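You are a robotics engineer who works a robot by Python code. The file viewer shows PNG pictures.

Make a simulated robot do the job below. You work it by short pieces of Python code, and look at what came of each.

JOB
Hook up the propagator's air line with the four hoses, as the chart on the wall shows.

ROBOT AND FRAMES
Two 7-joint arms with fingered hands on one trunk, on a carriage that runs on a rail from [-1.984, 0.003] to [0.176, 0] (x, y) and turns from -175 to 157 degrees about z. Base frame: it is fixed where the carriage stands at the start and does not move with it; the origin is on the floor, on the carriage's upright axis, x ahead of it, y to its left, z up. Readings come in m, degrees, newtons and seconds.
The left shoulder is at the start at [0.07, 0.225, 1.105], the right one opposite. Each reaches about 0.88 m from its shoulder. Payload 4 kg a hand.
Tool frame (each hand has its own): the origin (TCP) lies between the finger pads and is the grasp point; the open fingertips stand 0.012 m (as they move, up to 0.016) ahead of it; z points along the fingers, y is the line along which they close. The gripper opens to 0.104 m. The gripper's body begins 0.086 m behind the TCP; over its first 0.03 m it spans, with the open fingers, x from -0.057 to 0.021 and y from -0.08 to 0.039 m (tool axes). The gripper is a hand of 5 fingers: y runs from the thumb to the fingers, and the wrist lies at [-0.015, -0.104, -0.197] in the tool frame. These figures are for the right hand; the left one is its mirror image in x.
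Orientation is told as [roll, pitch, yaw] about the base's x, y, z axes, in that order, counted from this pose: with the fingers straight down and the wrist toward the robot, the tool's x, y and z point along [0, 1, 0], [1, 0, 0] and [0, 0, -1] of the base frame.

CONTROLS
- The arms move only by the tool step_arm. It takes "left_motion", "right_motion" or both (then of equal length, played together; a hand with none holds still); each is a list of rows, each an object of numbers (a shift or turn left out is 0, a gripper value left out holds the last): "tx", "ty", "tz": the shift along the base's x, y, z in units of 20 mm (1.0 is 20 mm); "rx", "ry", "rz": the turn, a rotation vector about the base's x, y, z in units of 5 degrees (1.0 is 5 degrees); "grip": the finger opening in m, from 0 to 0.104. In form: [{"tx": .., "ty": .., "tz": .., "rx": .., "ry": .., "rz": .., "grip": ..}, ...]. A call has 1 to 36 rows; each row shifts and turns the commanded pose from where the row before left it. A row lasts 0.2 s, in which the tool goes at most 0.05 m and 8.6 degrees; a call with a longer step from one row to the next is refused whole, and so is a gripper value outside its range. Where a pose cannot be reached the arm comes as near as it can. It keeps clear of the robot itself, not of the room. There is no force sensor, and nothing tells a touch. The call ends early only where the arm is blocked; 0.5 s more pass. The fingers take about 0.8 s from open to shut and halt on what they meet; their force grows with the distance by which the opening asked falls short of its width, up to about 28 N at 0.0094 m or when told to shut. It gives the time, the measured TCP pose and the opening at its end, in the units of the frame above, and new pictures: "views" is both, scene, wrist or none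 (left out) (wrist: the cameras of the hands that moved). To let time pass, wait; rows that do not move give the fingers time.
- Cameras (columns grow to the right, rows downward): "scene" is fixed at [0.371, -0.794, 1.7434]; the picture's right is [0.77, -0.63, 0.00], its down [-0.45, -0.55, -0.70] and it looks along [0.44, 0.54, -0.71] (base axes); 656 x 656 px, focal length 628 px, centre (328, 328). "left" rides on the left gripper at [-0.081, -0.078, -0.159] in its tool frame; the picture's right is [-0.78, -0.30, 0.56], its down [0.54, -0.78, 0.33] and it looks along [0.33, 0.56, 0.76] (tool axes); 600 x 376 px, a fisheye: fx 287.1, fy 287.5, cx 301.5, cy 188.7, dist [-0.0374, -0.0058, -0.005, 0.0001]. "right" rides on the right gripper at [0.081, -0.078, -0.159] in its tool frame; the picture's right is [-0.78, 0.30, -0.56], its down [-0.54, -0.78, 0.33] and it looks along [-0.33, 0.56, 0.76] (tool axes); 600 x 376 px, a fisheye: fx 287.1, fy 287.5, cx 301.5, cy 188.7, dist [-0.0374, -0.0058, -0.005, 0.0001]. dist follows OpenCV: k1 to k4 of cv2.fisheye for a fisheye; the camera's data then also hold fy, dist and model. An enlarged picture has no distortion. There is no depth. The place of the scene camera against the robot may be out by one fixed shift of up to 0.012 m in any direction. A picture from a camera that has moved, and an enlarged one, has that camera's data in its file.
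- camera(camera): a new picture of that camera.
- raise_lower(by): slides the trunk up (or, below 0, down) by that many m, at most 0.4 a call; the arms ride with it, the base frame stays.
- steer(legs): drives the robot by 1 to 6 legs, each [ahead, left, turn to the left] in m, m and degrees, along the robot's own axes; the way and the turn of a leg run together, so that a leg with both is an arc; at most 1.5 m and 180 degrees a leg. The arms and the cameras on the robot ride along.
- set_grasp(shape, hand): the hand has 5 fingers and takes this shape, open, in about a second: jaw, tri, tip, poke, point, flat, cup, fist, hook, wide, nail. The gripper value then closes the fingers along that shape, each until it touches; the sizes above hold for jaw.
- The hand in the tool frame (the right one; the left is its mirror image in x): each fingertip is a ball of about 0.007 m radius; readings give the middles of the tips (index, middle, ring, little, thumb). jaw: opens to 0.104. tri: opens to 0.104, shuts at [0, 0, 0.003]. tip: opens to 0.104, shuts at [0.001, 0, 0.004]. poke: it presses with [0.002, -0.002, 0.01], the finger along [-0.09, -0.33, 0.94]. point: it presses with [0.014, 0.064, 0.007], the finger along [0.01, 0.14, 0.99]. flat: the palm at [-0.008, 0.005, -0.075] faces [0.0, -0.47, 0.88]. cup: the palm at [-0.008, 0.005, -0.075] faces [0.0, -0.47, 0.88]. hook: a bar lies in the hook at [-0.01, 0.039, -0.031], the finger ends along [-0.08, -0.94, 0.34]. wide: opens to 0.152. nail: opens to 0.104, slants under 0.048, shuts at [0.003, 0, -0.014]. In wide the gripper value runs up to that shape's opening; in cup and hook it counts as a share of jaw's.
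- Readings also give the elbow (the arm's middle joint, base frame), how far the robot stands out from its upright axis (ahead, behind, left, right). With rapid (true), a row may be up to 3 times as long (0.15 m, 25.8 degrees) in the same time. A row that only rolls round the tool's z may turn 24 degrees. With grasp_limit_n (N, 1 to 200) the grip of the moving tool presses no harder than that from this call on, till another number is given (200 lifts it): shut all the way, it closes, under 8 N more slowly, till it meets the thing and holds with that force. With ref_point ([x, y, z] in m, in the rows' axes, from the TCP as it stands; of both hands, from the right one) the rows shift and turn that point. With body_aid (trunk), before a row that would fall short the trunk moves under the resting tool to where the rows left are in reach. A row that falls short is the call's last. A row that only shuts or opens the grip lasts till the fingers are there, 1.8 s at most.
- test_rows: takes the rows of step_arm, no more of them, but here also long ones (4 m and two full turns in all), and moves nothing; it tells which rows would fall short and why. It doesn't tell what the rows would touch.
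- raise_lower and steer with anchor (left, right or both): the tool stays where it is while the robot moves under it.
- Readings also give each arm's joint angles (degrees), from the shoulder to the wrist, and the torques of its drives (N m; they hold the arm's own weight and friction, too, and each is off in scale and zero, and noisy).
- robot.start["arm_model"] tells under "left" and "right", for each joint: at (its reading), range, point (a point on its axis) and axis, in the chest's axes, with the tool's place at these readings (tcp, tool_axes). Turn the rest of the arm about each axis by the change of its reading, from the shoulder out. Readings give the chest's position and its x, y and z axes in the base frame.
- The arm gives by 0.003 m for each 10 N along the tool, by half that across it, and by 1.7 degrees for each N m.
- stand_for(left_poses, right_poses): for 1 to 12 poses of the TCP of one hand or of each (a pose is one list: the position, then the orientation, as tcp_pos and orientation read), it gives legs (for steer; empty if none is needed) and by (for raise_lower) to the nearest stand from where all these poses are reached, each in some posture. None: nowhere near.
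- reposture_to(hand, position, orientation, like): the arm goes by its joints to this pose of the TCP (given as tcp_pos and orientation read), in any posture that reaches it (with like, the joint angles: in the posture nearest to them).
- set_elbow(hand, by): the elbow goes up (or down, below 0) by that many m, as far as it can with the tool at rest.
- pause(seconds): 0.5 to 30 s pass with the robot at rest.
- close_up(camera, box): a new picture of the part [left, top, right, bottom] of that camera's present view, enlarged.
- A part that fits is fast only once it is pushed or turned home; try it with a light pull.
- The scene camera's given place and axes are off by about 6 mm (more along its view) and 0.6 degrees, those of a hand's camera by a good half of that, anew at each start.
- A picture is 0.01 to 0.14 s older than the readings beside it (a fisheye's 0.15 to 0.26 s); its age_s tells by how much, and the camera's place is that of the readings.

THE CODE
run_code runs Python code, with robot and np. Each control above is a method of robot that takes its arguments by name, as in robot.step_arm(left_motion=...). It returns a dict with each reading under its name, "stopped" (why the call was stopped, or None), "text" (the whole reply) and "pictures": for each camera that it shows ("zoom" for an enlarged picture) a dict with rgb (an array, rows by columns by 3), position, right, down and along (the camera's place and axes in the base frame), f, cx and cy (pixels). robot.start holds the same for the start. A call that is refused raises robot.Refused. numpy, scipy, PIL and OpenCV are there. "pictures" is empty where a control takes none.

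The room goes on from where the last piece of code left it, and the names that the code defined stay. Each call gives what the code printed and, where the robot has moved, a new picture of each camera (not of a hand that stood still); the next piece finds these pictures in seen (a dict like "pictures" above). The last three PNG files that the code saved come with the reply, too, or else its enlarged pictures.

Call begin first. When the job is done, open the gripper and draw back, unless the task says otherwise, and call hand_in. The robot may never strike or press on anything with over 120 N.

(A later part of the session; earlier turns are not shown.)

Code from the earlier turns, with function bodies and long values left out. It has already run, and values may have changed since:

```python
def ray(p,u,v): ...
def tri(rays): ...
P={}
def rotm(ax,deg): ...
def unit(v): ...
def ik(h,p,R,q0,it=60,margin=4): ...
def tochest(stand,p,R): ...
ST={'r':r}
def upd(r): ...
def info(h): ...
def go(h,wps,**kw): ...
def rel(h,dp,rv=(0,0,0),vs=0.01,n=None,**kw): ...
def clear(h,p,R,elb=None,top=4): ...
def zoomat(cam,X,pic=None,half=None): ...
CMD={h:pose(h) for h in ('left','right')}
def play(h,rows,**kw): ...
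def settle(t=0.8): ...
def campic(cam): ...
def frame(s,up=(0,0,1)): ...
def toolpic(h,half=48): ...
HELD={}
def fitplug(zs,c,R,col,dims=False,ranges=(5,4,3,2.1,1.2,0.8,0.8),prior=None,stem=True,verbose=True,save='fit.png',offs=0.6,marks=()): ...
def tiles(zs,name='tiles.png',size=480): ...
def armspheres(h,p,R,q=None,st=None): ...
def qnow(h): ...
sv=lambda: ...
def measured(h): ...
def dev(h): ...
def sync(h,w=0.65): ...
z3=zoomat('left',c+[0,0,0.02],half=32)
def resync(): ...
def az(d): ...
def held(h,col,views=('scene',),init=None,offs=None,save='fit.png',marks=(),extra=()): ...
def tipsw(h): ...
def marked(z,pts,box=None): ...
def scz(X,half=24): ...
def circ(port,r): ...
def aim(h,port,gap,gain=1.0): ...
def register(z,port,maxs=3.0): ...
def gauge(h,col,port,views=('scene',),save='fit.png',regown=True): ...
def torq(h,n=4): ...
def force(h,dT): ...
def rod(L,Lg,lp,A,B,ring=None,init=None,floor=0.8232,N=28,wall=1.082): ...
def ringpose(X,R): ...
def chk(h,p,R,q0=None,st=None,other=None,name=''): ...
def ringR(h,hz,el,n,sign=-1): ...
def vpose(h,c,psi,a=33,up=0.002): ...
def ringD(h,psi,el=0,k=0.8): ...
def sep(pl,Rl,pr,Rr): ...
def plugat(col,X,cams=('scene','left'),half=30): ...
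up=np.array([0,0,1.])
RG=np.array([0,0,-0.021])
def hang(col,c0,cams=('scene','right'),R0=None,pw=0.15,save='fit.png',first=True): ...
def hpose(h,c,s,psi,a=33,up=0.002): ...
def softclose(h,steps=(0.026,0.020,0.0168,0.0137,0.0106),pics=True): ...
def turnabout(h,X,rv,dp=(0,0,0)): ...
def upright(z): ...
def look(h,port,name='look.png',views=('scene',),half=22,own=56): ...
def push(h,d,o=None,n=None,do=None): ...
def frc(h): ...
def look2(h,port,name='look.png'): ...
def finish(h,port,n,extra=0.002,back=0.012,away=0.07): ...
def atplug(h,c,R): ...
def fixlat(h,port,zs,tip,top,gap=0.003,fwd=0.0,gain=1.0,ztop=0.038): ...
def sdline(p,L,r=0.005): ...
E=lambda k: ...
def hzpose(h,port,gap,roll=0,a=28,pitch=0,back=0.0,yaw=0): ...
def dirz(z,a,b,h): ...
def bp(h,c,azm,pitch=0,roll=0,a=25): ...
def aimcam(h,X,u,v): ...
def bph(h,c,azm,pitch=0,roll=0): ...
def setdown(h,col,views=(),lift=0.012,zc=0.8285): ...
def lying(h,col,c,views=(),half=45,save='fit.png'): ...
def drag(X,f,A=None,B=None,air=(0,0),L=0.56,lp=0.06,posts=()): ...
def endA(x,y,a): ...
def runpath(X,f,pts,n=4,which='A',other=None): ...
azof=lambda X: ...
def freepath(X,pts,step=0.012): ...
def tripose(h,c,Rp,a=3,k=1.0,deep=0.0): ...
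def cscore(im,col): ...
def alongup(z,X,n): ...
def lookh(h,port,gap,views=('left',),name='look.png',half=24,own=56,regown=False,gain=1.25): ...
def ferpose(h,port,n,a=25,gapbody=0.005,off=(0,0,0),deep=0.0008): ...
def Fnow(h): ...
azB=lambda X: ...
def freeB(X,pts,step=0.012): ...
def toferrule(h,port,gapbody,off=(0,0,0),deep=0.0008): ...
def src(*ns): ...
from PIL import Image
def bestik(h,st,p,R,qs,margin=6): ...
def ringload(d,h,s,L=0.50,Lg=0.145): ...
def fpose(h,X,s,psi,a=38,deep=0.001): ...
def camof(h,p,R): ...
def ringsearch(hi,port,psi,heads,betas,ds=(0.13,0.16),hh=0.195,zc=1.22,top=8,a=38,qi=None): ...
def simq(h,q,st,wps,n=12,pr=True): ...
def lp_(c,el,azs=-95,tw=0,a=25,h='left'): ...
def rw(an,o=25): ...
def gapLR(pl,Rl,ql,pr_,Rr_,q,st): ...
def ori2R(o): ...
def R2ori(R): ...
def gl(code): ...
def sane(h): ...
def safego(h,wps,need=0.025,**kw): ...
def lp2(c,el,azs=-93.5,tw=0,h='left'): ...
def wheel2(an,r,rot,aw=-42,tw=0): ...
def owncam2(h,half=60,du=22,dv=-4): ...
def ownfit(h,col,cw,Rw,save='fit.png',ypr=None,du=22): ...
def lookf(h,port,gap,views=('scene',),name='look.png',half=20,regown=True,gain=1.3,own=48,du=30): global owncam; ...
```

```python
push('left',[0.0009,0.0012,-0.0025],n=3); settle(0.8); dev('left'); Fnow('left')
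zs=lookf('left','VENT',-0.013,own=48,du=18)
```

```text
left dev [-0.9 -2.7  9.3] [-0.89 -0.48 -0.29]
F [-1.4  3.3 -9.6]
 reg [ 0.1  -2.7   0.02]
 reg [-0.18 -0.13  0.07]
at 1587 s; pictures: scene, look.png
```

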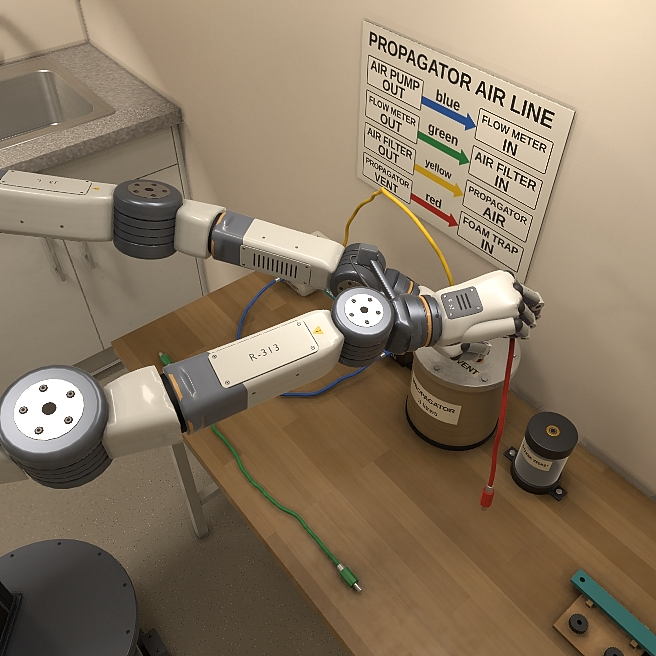

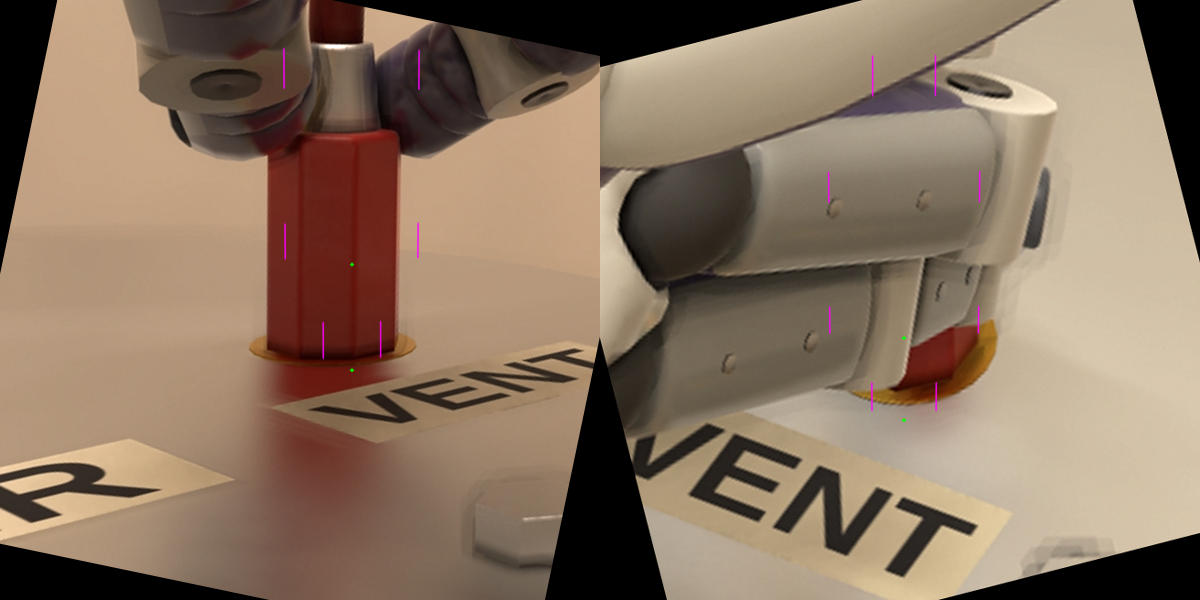

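```python
push('left',[-0.001,-0.003,0.010],n=5); push('left',[0,0,0.005],n=3); settle(0.6); dev('left'); Fnow('left'); z1=upright(owncam2('left',48,du=18))
push('left',[0,0,-0.003],n=2); play('left',[{'grip':0.008},{},{'grip':0.016},{},{'grip':0.024},{},{}]); settle(0.8); z2=upright(owncam2('left',48,du=18))
p,R=CMD['left']; 
assert safego('left',[(p-az(-12)*0.035+[0,0,0.003],R),(p+[-0.12,0.04,-0.005],R)],vs=0.01,need=0.0); settle(0.8); sync('left')
tiles([z1,z2,scz(P['VENT']+[0,0,0.02],26)],size=500)
```

```text
left dev [ 1.  -0.4 -0.2] [-0.26 -0.   -0.09]
F [ 0.6 -0.9  2.9]
path ((0.01, 'thb2', 'yellow'), 0.048, 0.0) reach
left sync [ 0.9  0.5 -0.4] [-0.28  0.01 -0.04]
at 1605 s; pictures: scene, left, tiles.png
```

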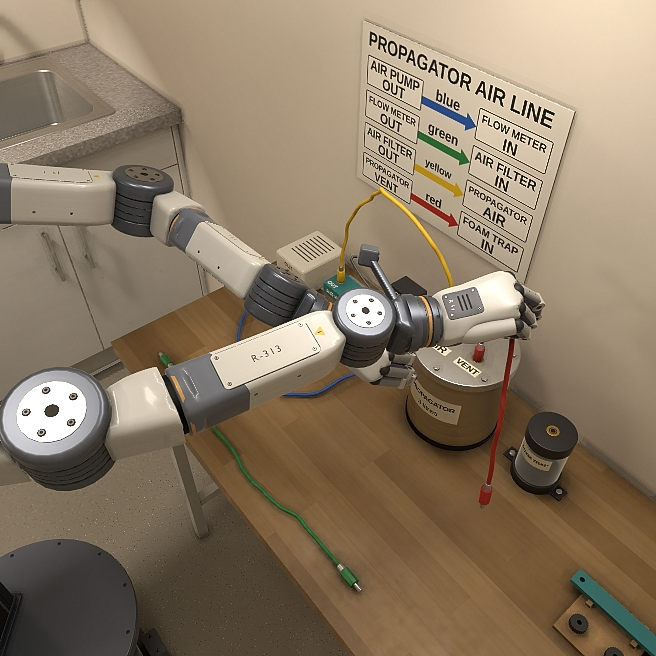

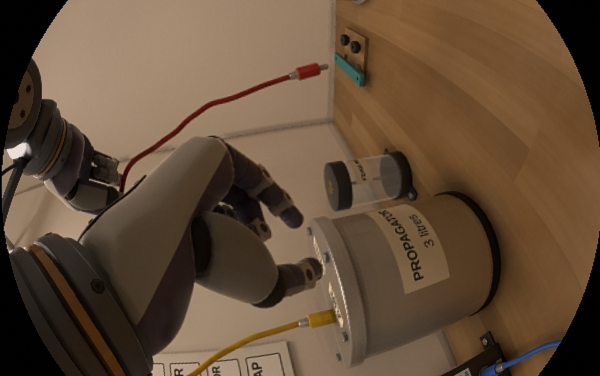

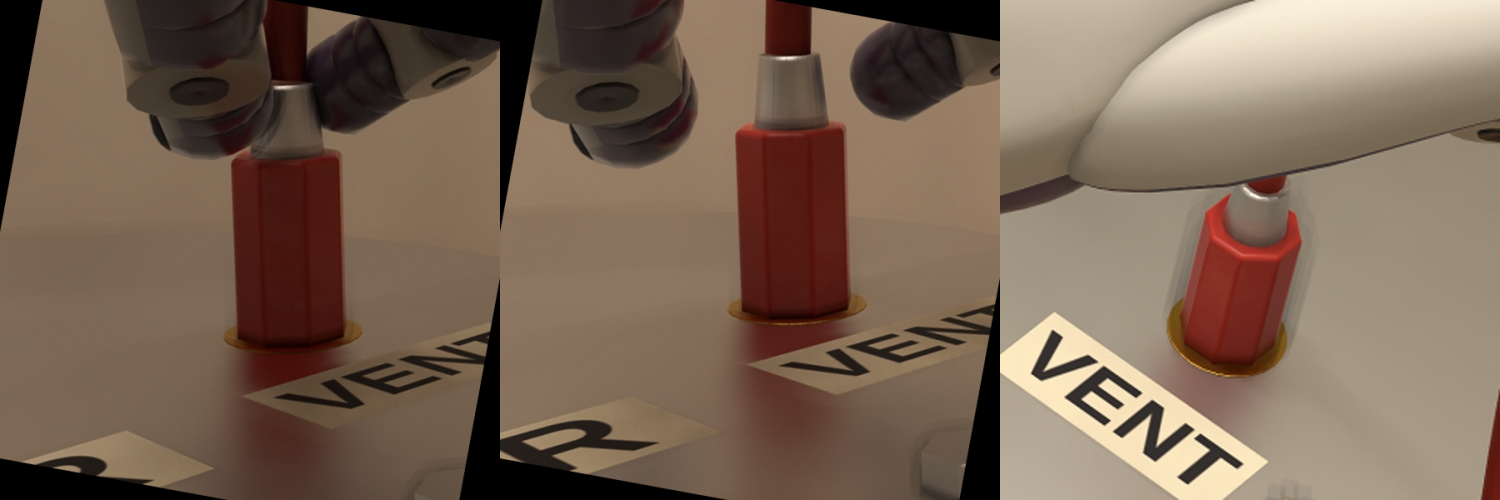

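```python
pS,pL=campic('scene'),campic('left')
c2,e2=tri([ray(pS,485.5,496),ray(pL,309,71.5)]); print(c2,e2)
for hd in (-38,-41,-44,-47):
    st=(0.174,hd,1.25); q,e=ik('right',*tochest(st,*CMD['right']),qnow('right'),it=80,margin=3); o='hd %d right e%.4f q4 %d'%(hd,e,q[3]); oth=armspheres('right',*CMD['right'],q,st)
    for psi in (-50,-35,-20):
        p,R=fpose('left',c2+[0.003,0.004,0.018],unit([-0.17,-0.2,-1]),psi,35); ql,el=ik('left',*tochest(st,p,R),qnow('left'),it=80,margin=3)
        a_,ar=armspheres('left',p,R,ql,st); dd=(np.linalg.norm(a_[:,None]-oth[0][None],axis=-1)-ar[:,None]-oth[1][None]).min()
        o+=' | psi%d e%.3f q4 %d sep %.3f cl %.3f'%(psi,el,ql[3],dd,clear('left',p,R)[0][0])
    print(o)
for gap in (0.014,0.0):
  A_=(P['VENT']+[0,0,0.035],up); B_=(P['foam']+[0,0,0.035+gap],up)
  X,M=rod(0.47,0.135,0.2,A_,B_,init=[A_[0],A_[0]+[0,0.01,0.12],(A_[0]+B_[0])/2+[0,0,0.2],B_[0]+[0,-0.01,0.14],B_[0]],N=20); print(M,np.round(X[10],3))
```

```text
[ 0.8147 -0.5977  0.9701] [0.00036306017367261574, 0.0003630601736721884]
hd -38 right e0.0002 q4 21 | psi-50 e0.052 q4 5 sep 0.085 cl 0.057 | psi-35 e0.173 q4 5 sep 0.038 cl 0.098 | psi-20 e0.016 q4 5 sep 0.024 cl 0.126
hd -41 right e0.0073 q4 5 | psi-50 e0.040 q4 27 sep 0.070 cl 0.057 | psi-35 e0.059 q4 8 sep 0.057 cl 0.098 | psi-20 e0.004 q4 6 sep 0.026 cl 0.126
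hd -44 right e0.0202 q4 5 | psi-50 e0.025 q4 27 sep 0.073 cl 0.057 | psi-35 e0.001 q4 6 sep 0.059 cl 0.098 | psi-20 e0.000 q4 25 sep 0.037 cl 0.126
hd -47 right e0.0870 q4 10 | psi-50 e0.141 q4 5 sep 0.067 cl 0.057 | psi-35 e0.000 q4 28 sep 0.060 cl 0.098 | psi-20 e0.000 q4 35 sep 0.037 cl 0.126
[array([-2.1, -0.3,  0. ]), array([ 6.5,  1.1, -0. ])] [ 0.991 -0.541  1.201]
[array([-1.1, -0.2,  0. ]), array([ 6.9,  1.1, -0. ])] [ 0.992 -0.551  1.191]
at 1607 s; pictures: none, as the robot has not moved
```

```python
p,R=CMD['right']; Xn=p+R@RG; print(Xn,np.linalg.norm(Xn-P['VENT']))
Xt=P['VENT']+az(215)*0.117; Xt[2]=Xn[2]-0.002; print(Xt,np.linalg.norm(Xt-P['VENT']))
p,R_=CMD['left']; assert safego('left',[(p+[-0.06,0.01,0.0],R_)],vs=0.015)
Rn=rotm(up,-4)@R; assert safego('right',[(Xt-Rn@RG,Rn)],n=14)
upd(robot.steer(legs=[[0,0,-4.5]],anchor='right')); resync(); settle(10)
pS,pL=campic('scene'),campic('left'); Image.fromarray(pL['rgb']).resize((1200,752),Image.LANCZOS).save('l.png')
```

```text
[ 0.8963 -0.5165  1.2096] 0.2363361477510028
[ 0.8772 -0.5038  1.2076] 0.2376375961482255
path ((0.047, 'tcp', 'prop'), 0.073, 0.0) reach
path ((0.156, 'tcp', 'wall'), 0.059, 0.0001) reach
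left [0.7577, -0.4319, 1.029] [53.6, -4.4, -104.5] open 0.0239 q [65.6, 28.0, -73.9, 90.6, 16.5, -50.0, -2.1] elb [0.6825, 0.0357, 1.1326] chest [0.175, 0.0012, 1.257] -42.2
right [0.8926, -0.5087, 1.1953] [20.5, -46.6, -47.8] open 0.0 q [86.5, -11.5, -81.9, 26.6, 1.8, -27.4, 93.5] elb [0.3789, -0.3713, 1.2393] chest [0.175, 0.0012, 1.257] -42.2
stand [  0.175 -42.276   1.257] [0.1722, -0.0011, -42.2]
at 1628 s; pictures: scene, right, left, l.png
```

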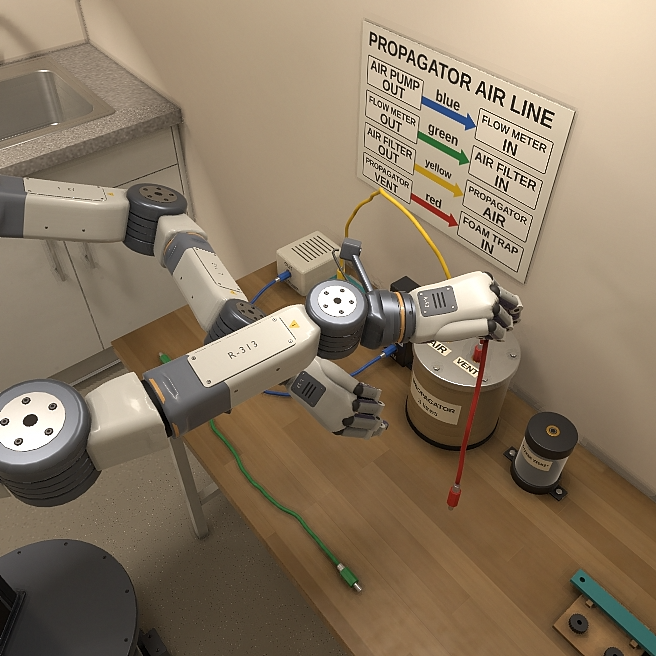

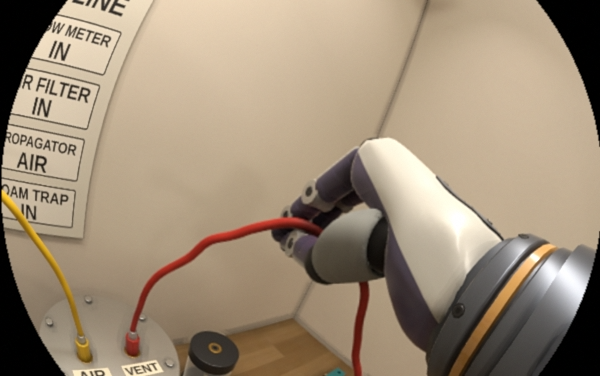

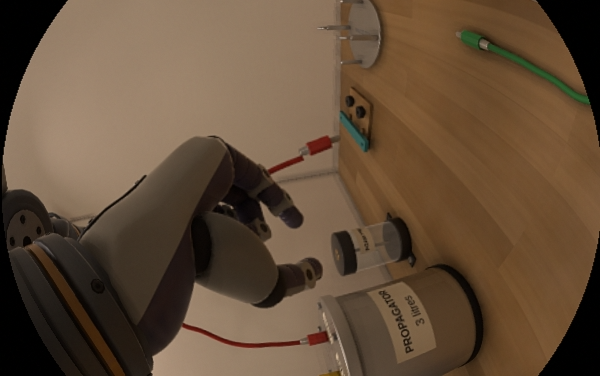

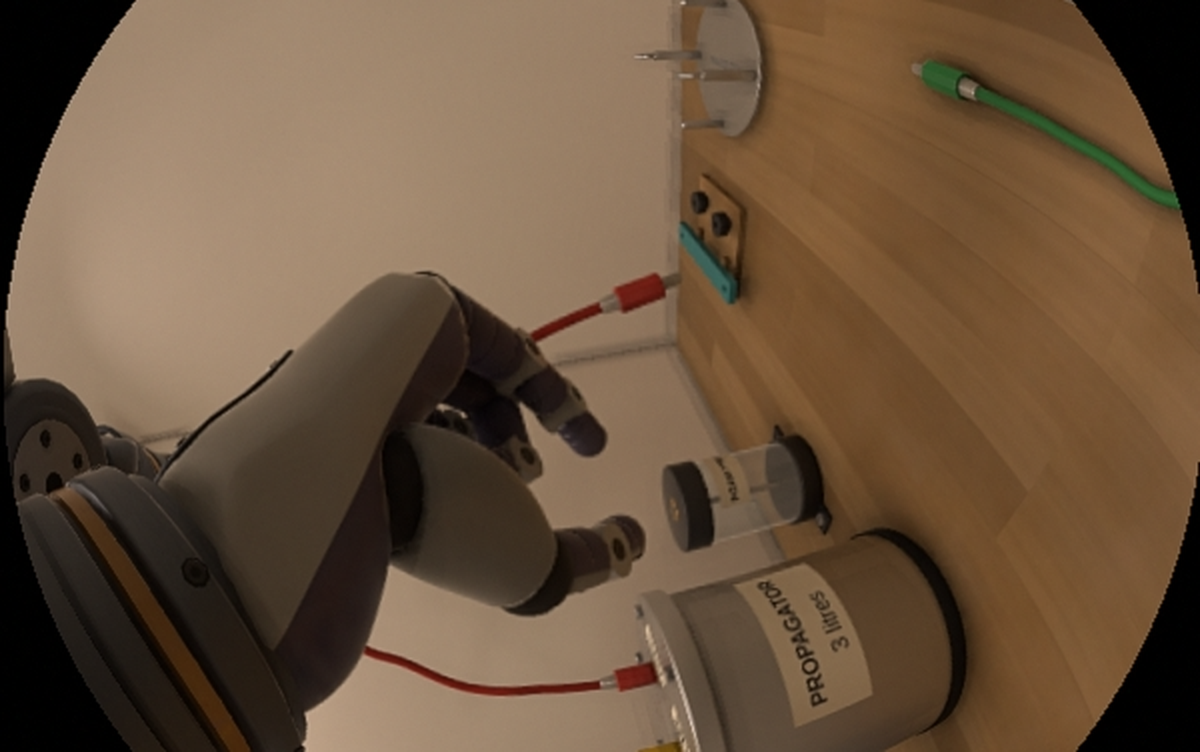

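```python
c2,e2=tri([ray(pS,454,494),ray(pL,319.5,146)]); print(c2,e2)
s2=unit([-0.15,-0.18,-1]); pA,RA=fpose('left',c2-s2*0.019,s2,-36,35); print(sep(pA,RA,*CMD['right']))
assert safego('left',[(pA-az(-36)*0.04+[0,0,0.004],RA)],vs=0.012,vr=3); settle(8); sync('left'); info('left')
c2,R2_,zs=hang('r',c2,cams=('scene','left'),R0=frame(s2,[1,0,0]),first=False,pw=0.5)
```

```text
[ 0.7775 -0.5718  0.9773] [0.002411421233112555, 0.002411421233112595]
(0.044, np.float64(0.0001), array([  84.,    8., -116.,   44.,   46.,    7.,    1.]), array([ 85., -12., -77.,  27.,  -1., -28.,  91.]))
path ((0.133, 'tcp', 'prop'), 0.037, 0.0) reach
left sync [-1.7 -0.1 -0.9] [-0.02  0.21 -0.08]
left [0.7453, -0.5439, 1.001] [54.0, -13.3, -126.1] open 0.024 q [76.2, 16.9, -92.1, 61.3, 48.1, -8.3, -21.7] elb [0.6667, -0.0391, 1.1688] chest [0.174, 0.0001, 1.25] -42.2
plug r c [ 0.7806 -0.57    0.9726] s [-0.1563 -0.0889 -0.9837] up [ 0.9426 -0.3111 -0.1216] n 164 med 0.08 off [[-0.0, -0.1], [0.1, -0.2]] 
flat azimuth 26.7
at 1642 s; pictures: scene, left, fit.png
```

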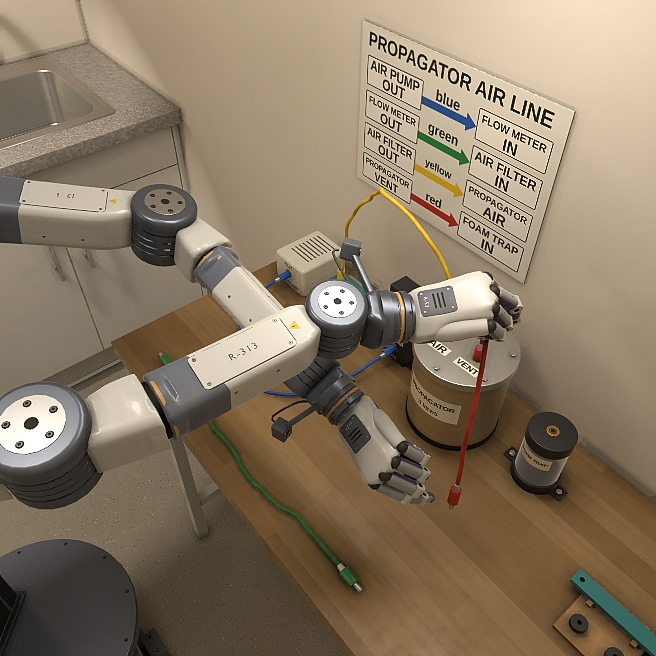

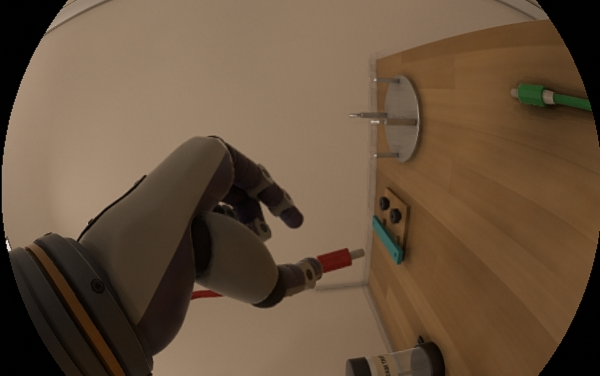

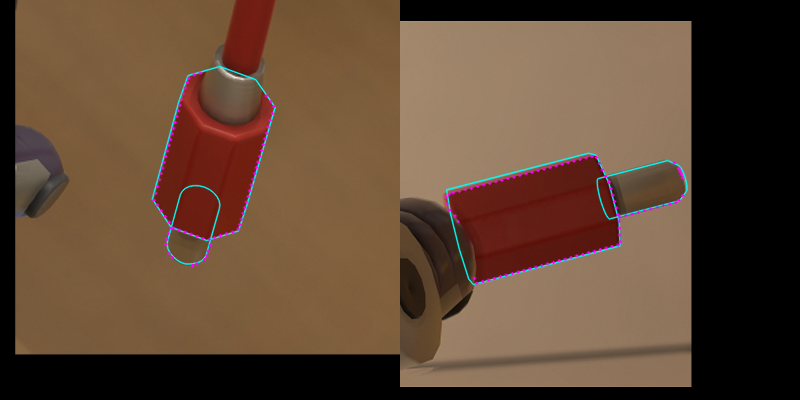

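```python
s2=R2_[:,0].copy(); pg,Rg=fpose('left',c2-s2*0.0195,s2,-40,35,deep=0.0); print(sep(pg,Rg,*CMD['right']))
nn=unit(Rg[:,2]-s2*(Rg[:,2]@s2))
assert safego('left',[(pg-nn*0.02,Rg)],vs=0.006,vr=2); settle(0.8); sync('left')
go('left',[(pg,Rg)],vs=0.003); settle(1.0); sync('left',1.0); go('left',[(pg,Rg)],n=2); settle(0.8); dev('left')
HELD['left']=(Rg.T@(c2-pg),Rg.T@R2_)
zs=softclose('left',(0.019,))
tiles([zs[0],marked(scz(c2-s2*0.012,22),tipsw('left'))],size=450)
```

```text
(0.037, np.float64(0.0001), array([  88.,    5., -125.,   38.,   23.,   15.,   31.]), array([ 86., -12., -77.,  26.,   0., -27.,  90.]))
path ((0.132, 'thb', 'prop'), 0.037, 0.0002) reach
left sync [ 0.9  0.8 -0.9] [ 0.13 -0.17  0.07]
left sync [-0.6 -1.   0.5] [ 0.13 -0.23 -0.02]
left dev [0.8 1.3 1. ] [-0.25  0.11 -0.02]
0.019 0.0184 [0.0, 0.0173, 0.0041] [-0.0008, -0.0189, 0.0034]
at 1656 s; pictures: scene, left, tiles.png
```

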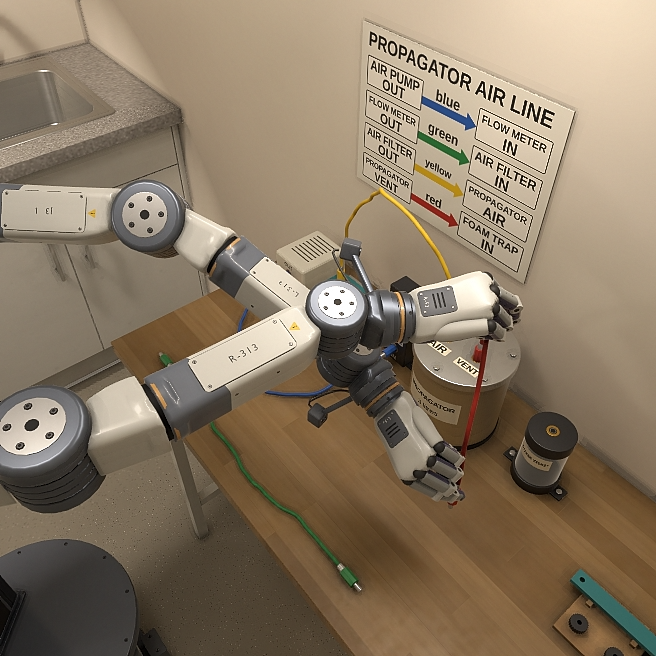

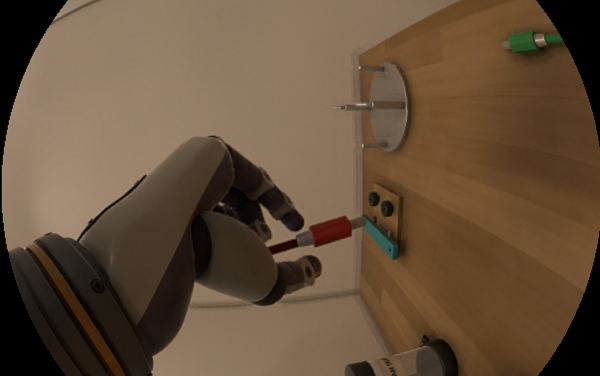

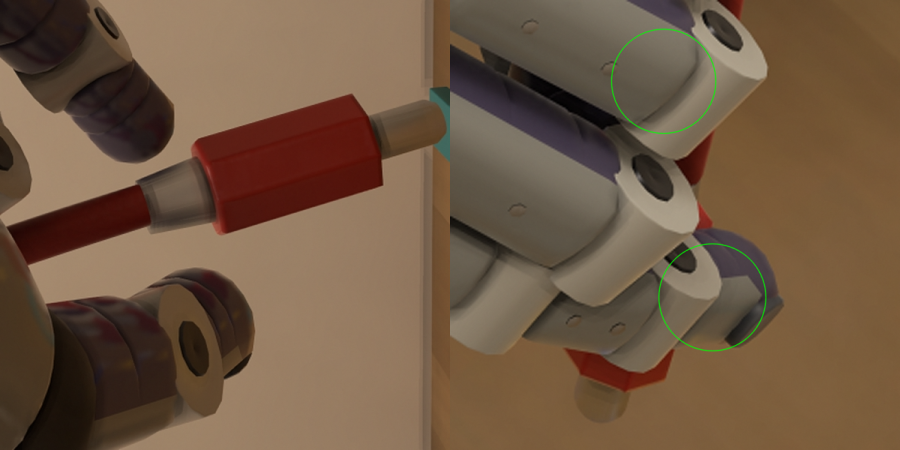

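```python
zs=softclose('left',(0.0155,0.012,0.0088,0.0055,0.0024)); dev('left')
tiles(zs[1:],size=450)
```

```text
0.0155 0.0168 [0.0001, 0.0142, 0.0038] [-0.0003, -0.0152, 0.003]
0.012 0.008 [-0.0006, 0.0122, 0.0043] [-0.0007, -0.0097, 0.0033]
0.0088 0.009 [-0.0005, 0.0107, 0.0034] [-0.0003, -0.0124, 0.0028]
0.0055 0.0066 [-0.0014, 0.0099, 0.0044] [-0.0003, -0.0084, 0.0025]
0.0024 0.0065 [-0.0012, 0.0094, 0.0033] [-0.0003, -0.0084, 0.0025]
left dev [0.8 1.3 0.9] [-0.25  0.12 -0.02]
at 1670 s; pictures: scene, left, tiles.png
```

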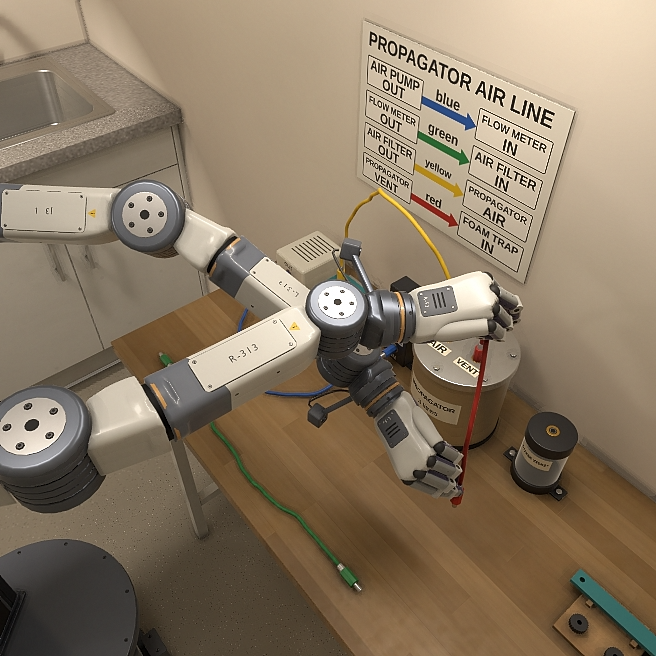

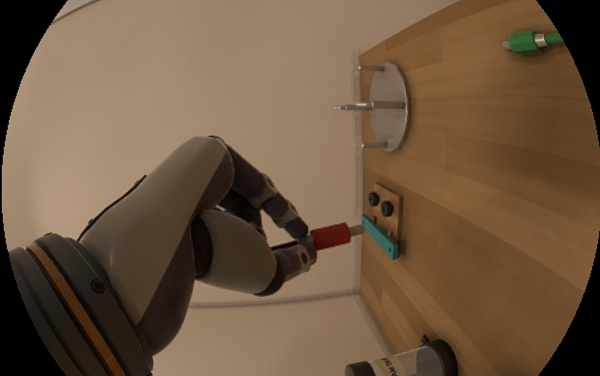

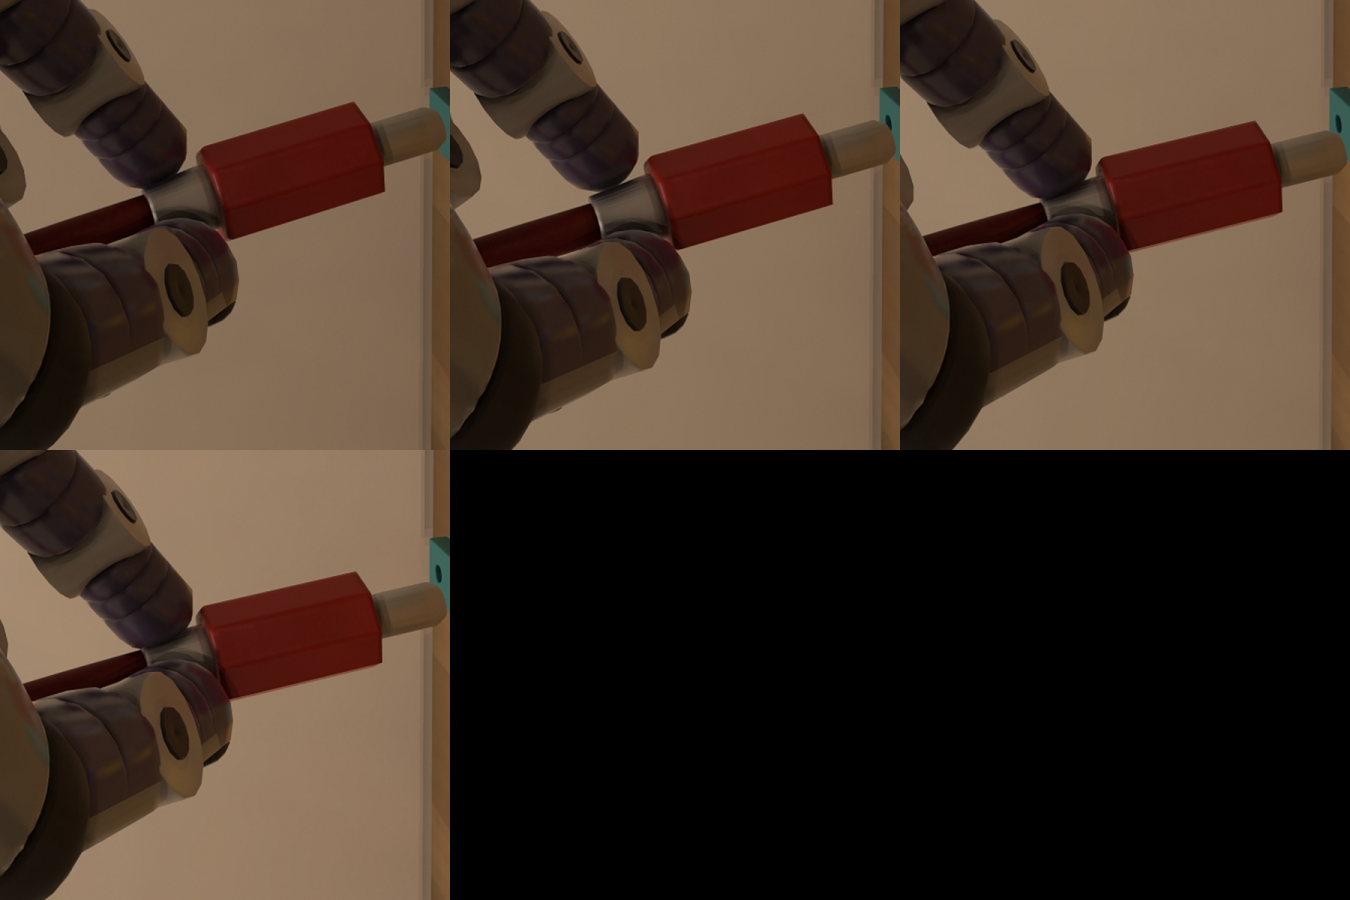

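```python
def heldf(h,col,views=('scene',),save='fit.png',half=24):
    p,R=CMD[h]; c0,Rh_=HELD[h]; cw=p+R@c0
    zs=[owncam2(h)]+[z for z in (zoomat(v,cw+R@Rh_[:,0]*0.006,half=half) for v in views) if z is not None]
    c_,R_,_=fitplug(zs,cw,R@Rh_,col,offs=[0.3]+[0.4]*(len(zs)-1),save=save,prior=lambda c,Rr:[(R.T@(c-Rr[:,0]*0.0185-p))[1]/0.0006],verbose=False)
    HELD[h]=(R.T@(c_-p),R.T@R_); s=HELD[h][1][:,0]
    print('t %.0f ferrule'%ST['r']['time'] if 'time' in ST['r'] else 'ferrule',np.round(R.T@(c_-R_[:,0]*0.0185-p)*1000,1),'tilt %.1f side %.1f'%(np.degrees(np.arctan2(s[2],abs(s[0]))),np.degrees(np.arcsin(s[1]))),'s',np.round(R_[:,0],3)); return c_,R_
sync('left',1.0); c_,R_=heldf('left','r'); z0=toolpic('left')
p0_,R0_=CMD['left']; Xf=c_-R_[:,0]*0.0185
pT,RT=turnabout('left',Xf,az(-45)*26); print(np.round(RT@HELD['left'][1][:,0],2),sep(pT,RT,*CMD['right']))
assert safego('left',[(pT,RT)],vr=3); settle(0.5); z1=toolpic('left'); settle(7); z2=toolpic('left'); settle(7); z3=toolpic('left')
tiles([z0,z1,z2,z3],size=450)
```

```text
left sync [0.8 1.3 0.9] [-0.25  0.12 -0.02]
ferrule [0.6 0.9 8.7] tilt 37.1 side -2.5 s [-0.102 -0.084 -0.991]
[ 0.21  0.23 -0.95] (-0.018, np.float64(0.0002), array([  95.,   -4., -136.,   37.,  -42.,   18.,   92.]), array([ 88., -12., -78.,  26.,   5., -28.,  87.]))
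path ((0.124, 'thb', 'prop'), -0.017, 0.0002) reach
NOT MOVED
Traceback (most recent call last):
  File "code261", line 10, in <module>
    assert safego('left',[(pT,RT)],vr=3); settle(0.5); z1=toolpic('left'); settle(7); z2=toolpic('left'); settle(7); z3=toolpic('left')
           ~~~~~~^^^^^^^^^^^^^^^^^^^^^^^
AssertionError
at 1675 s; pictures: scene, fit.png
```

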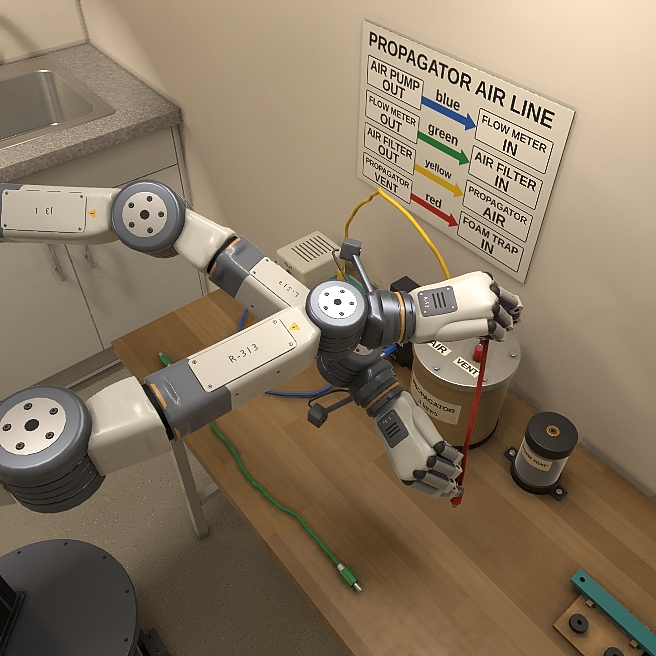

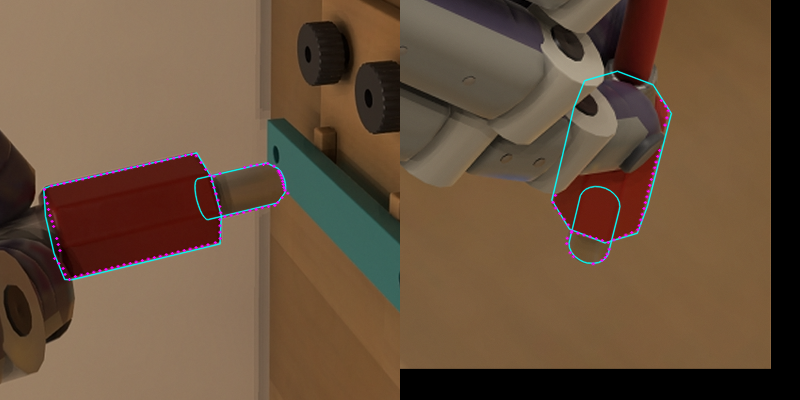

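```python
play('left',[{'grip':0.008},{},{'grip':0.014},{},{'grip':0.019},{},{}]); settle(6)
p,R=CMD['left']
zs=[owncam2('left'),zoomat('scene',c2,half=24)]
c2,R2_,_=fitplug(zs,c2,R2_,'r',offs=[0.3,0.3],save='fit.png'); s2=R2_[:,0].copy(); print('free ferrule in tool',np.round(R.T@(c2-s2*0.0185-p)*1000,1))
```

```text
plug r c [ 0.7811 -0.5703  0.9728] s [-0.1607 -0.0959 -0.9823] up [ 0.926  -0.3592 -0.1164] n 141 med 0.04 off [[-0.1, 0.3], [-0.2, 0.2]] 
free ferrule in tool [-1.6  1.1  5.2]
at 1686 s; pictures: scene, left, fit.png
```

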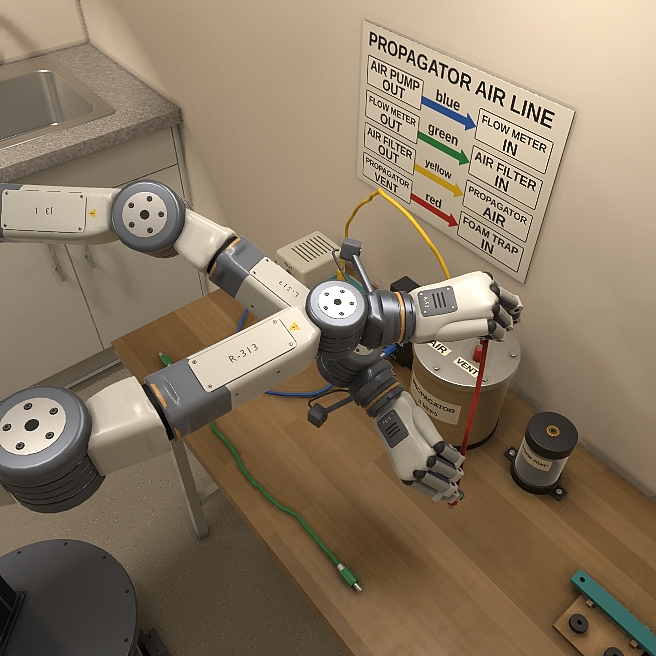

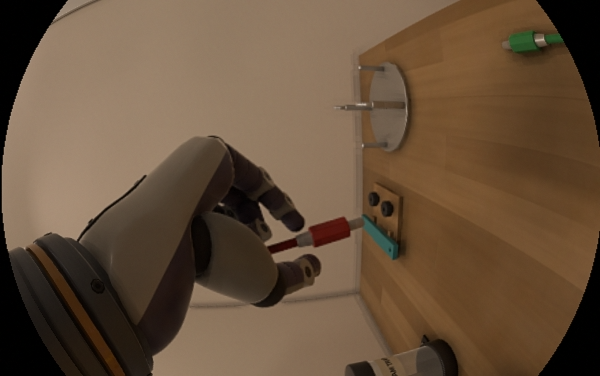

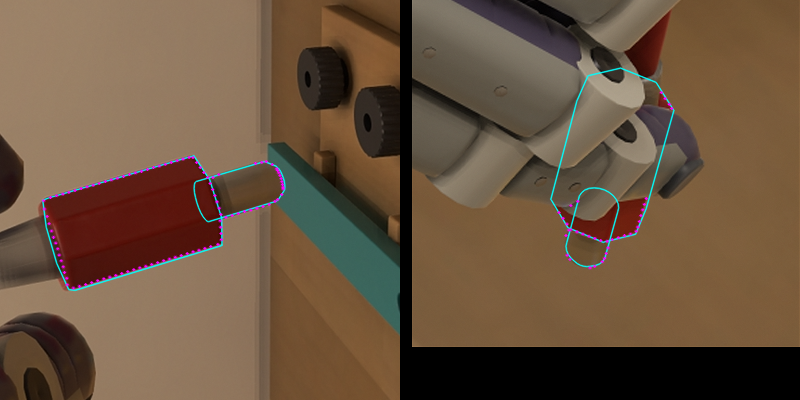

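```python
p,R=CMD['left']; nn=unit(R[:,2]-s2*(R[:,2]@s2)); pg=p+nn*0.0016+s2*0.0006+R[:,1]*0.0007
go('left',[(pg,R)],n=3); settle(0.8)
for i in range(2):
    pm_,_=measured('left'); er=pg-pm_; print(np.round(er*1000,1),'deep err %.1f'%(er@nn*1000))
    if np.linalg.norm(er)<0.0005: break
    rel('left',er*0.7,n=2); settle(0.8)
sync('left',1.0); p,R=CMD['left']; HELD['left']=(R.T@(c2-p),R.T@R2_); print('free ferrule in tool',np.round(R.T@(c2-s2*0.0185-p)*1000,1))
zs=softclose('left',(0.0155,0.012,0.0088,0.0055,0.0024)); tiles(zs[1:],size=450)
c_,R_=heldf('left','r')
```

```text
[ 1.9 -0.1  0.4] deep err 1.5
[-0.4  1.2  0.4] deep err -1.1
left sync [-1.3 -1.3 -0.7] [ 0.    0.01 -0.01]
free ferrule in tool [-2.  -0.2  3.2]
0.0155 0.0121 [-0.0005, 0.0126, 0.0042] [0.0001, -0.0138, 0.0036]
0.012 0.0114 [-0.0015, 0.0105, 0.0048] [0.0006, -0.0127, 0.0034]
0.0088 0.0061 [-0.0016, 0.0109, 0.0044] [0.0, -0.0108, 0.0033]
0.0055 0.0055 [-0.0011, 0.0114, 0.0044] [-0.0005, -0.0088, 0.0029]
0.0024 0.0045 [-0.0014, 0.0104, 0.0036] [0.0, -0.0099, 0.0034]
ferrule [-2.4  0.9  4.8] tilt 34.1 side -0.3 s [-0.167 -0.078 -0.983]
at 1708 s; pictures: scene, left, tiles.png, fit.png
```

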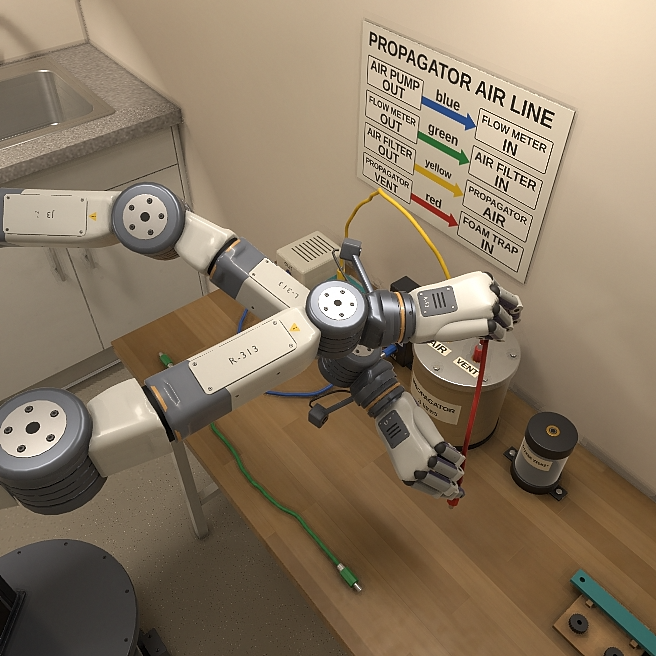

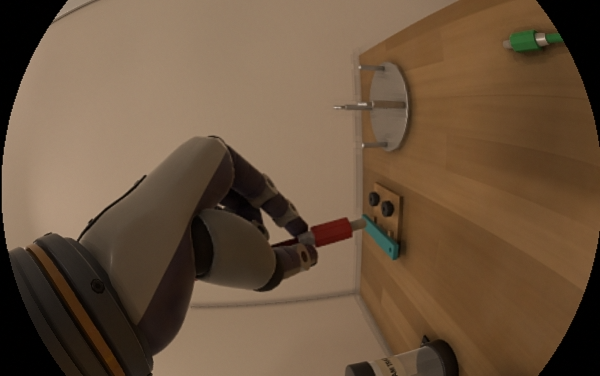

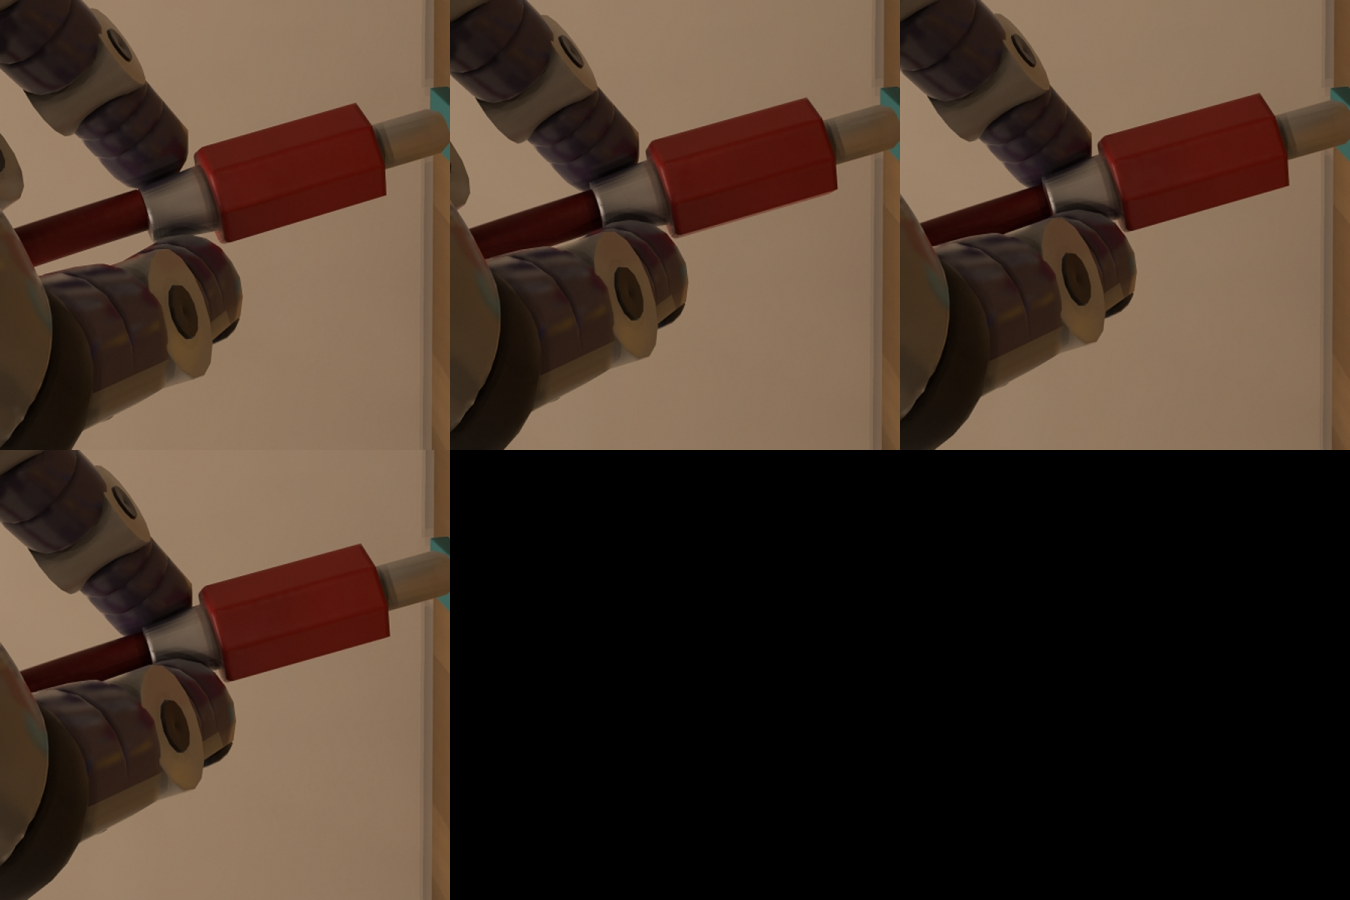

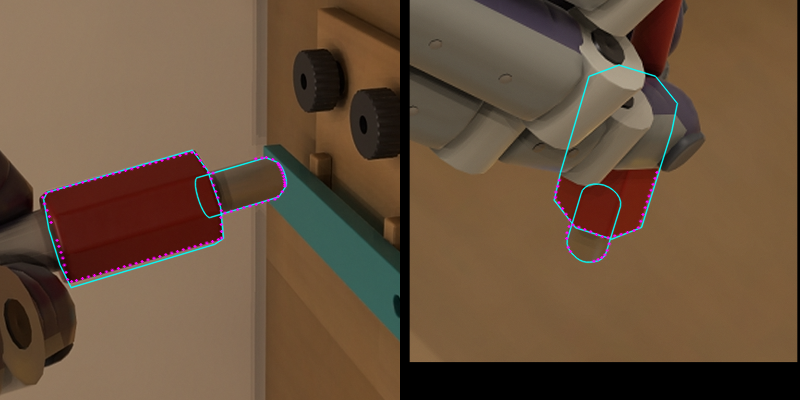

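```python
z0=toolpic('left'); Xf=c_-R_[:,0]*0.0185
ax_=np.cross(R_[:,0],[0,0,-1.]); tgt=P['VENT']+az(220)*0.165; tgt[2]=1.0
pT,RT=turnabout('left',Xf,np.degrees(ax_)*1.3,tgt-Xf); print(np.round(RT@HELD['left'][1][:,0],2),sep(pT,RT,*CMD['right']),clear('left',pT,RT))
play('right',[{'grip':0.006},{},{}])
assert safego('left',[(pT,RT)],vs=0.007,vr=2,need=0.02); settle(0.5); z1=toolpic('left'); settle(7); z2=toolpic('left'); settle(7); z3=toolpic('left')
tiles([z0,z1,z2,z3],size=450)
```

```text
[ 0.05  0.02 -1.  ] (0.034, np.float64(0.0001), array([  91.,    7., -124.,   36.,   -6.,   17.,   48.]), array([ 89., -12., -78.,  27.,   7., -28.,  86.])) [(0.068, 'thb2', 'prop'), (0.069, 'thb', 'prop'), (0.098, 'base', 'prop'), (0.105, 'palm', 'prop')]
path ((0.068, 'thb2', 'prop'), 0.037, 0.0001) reach
at 1728 s; pictures: scene, right, left, tiles.png
```

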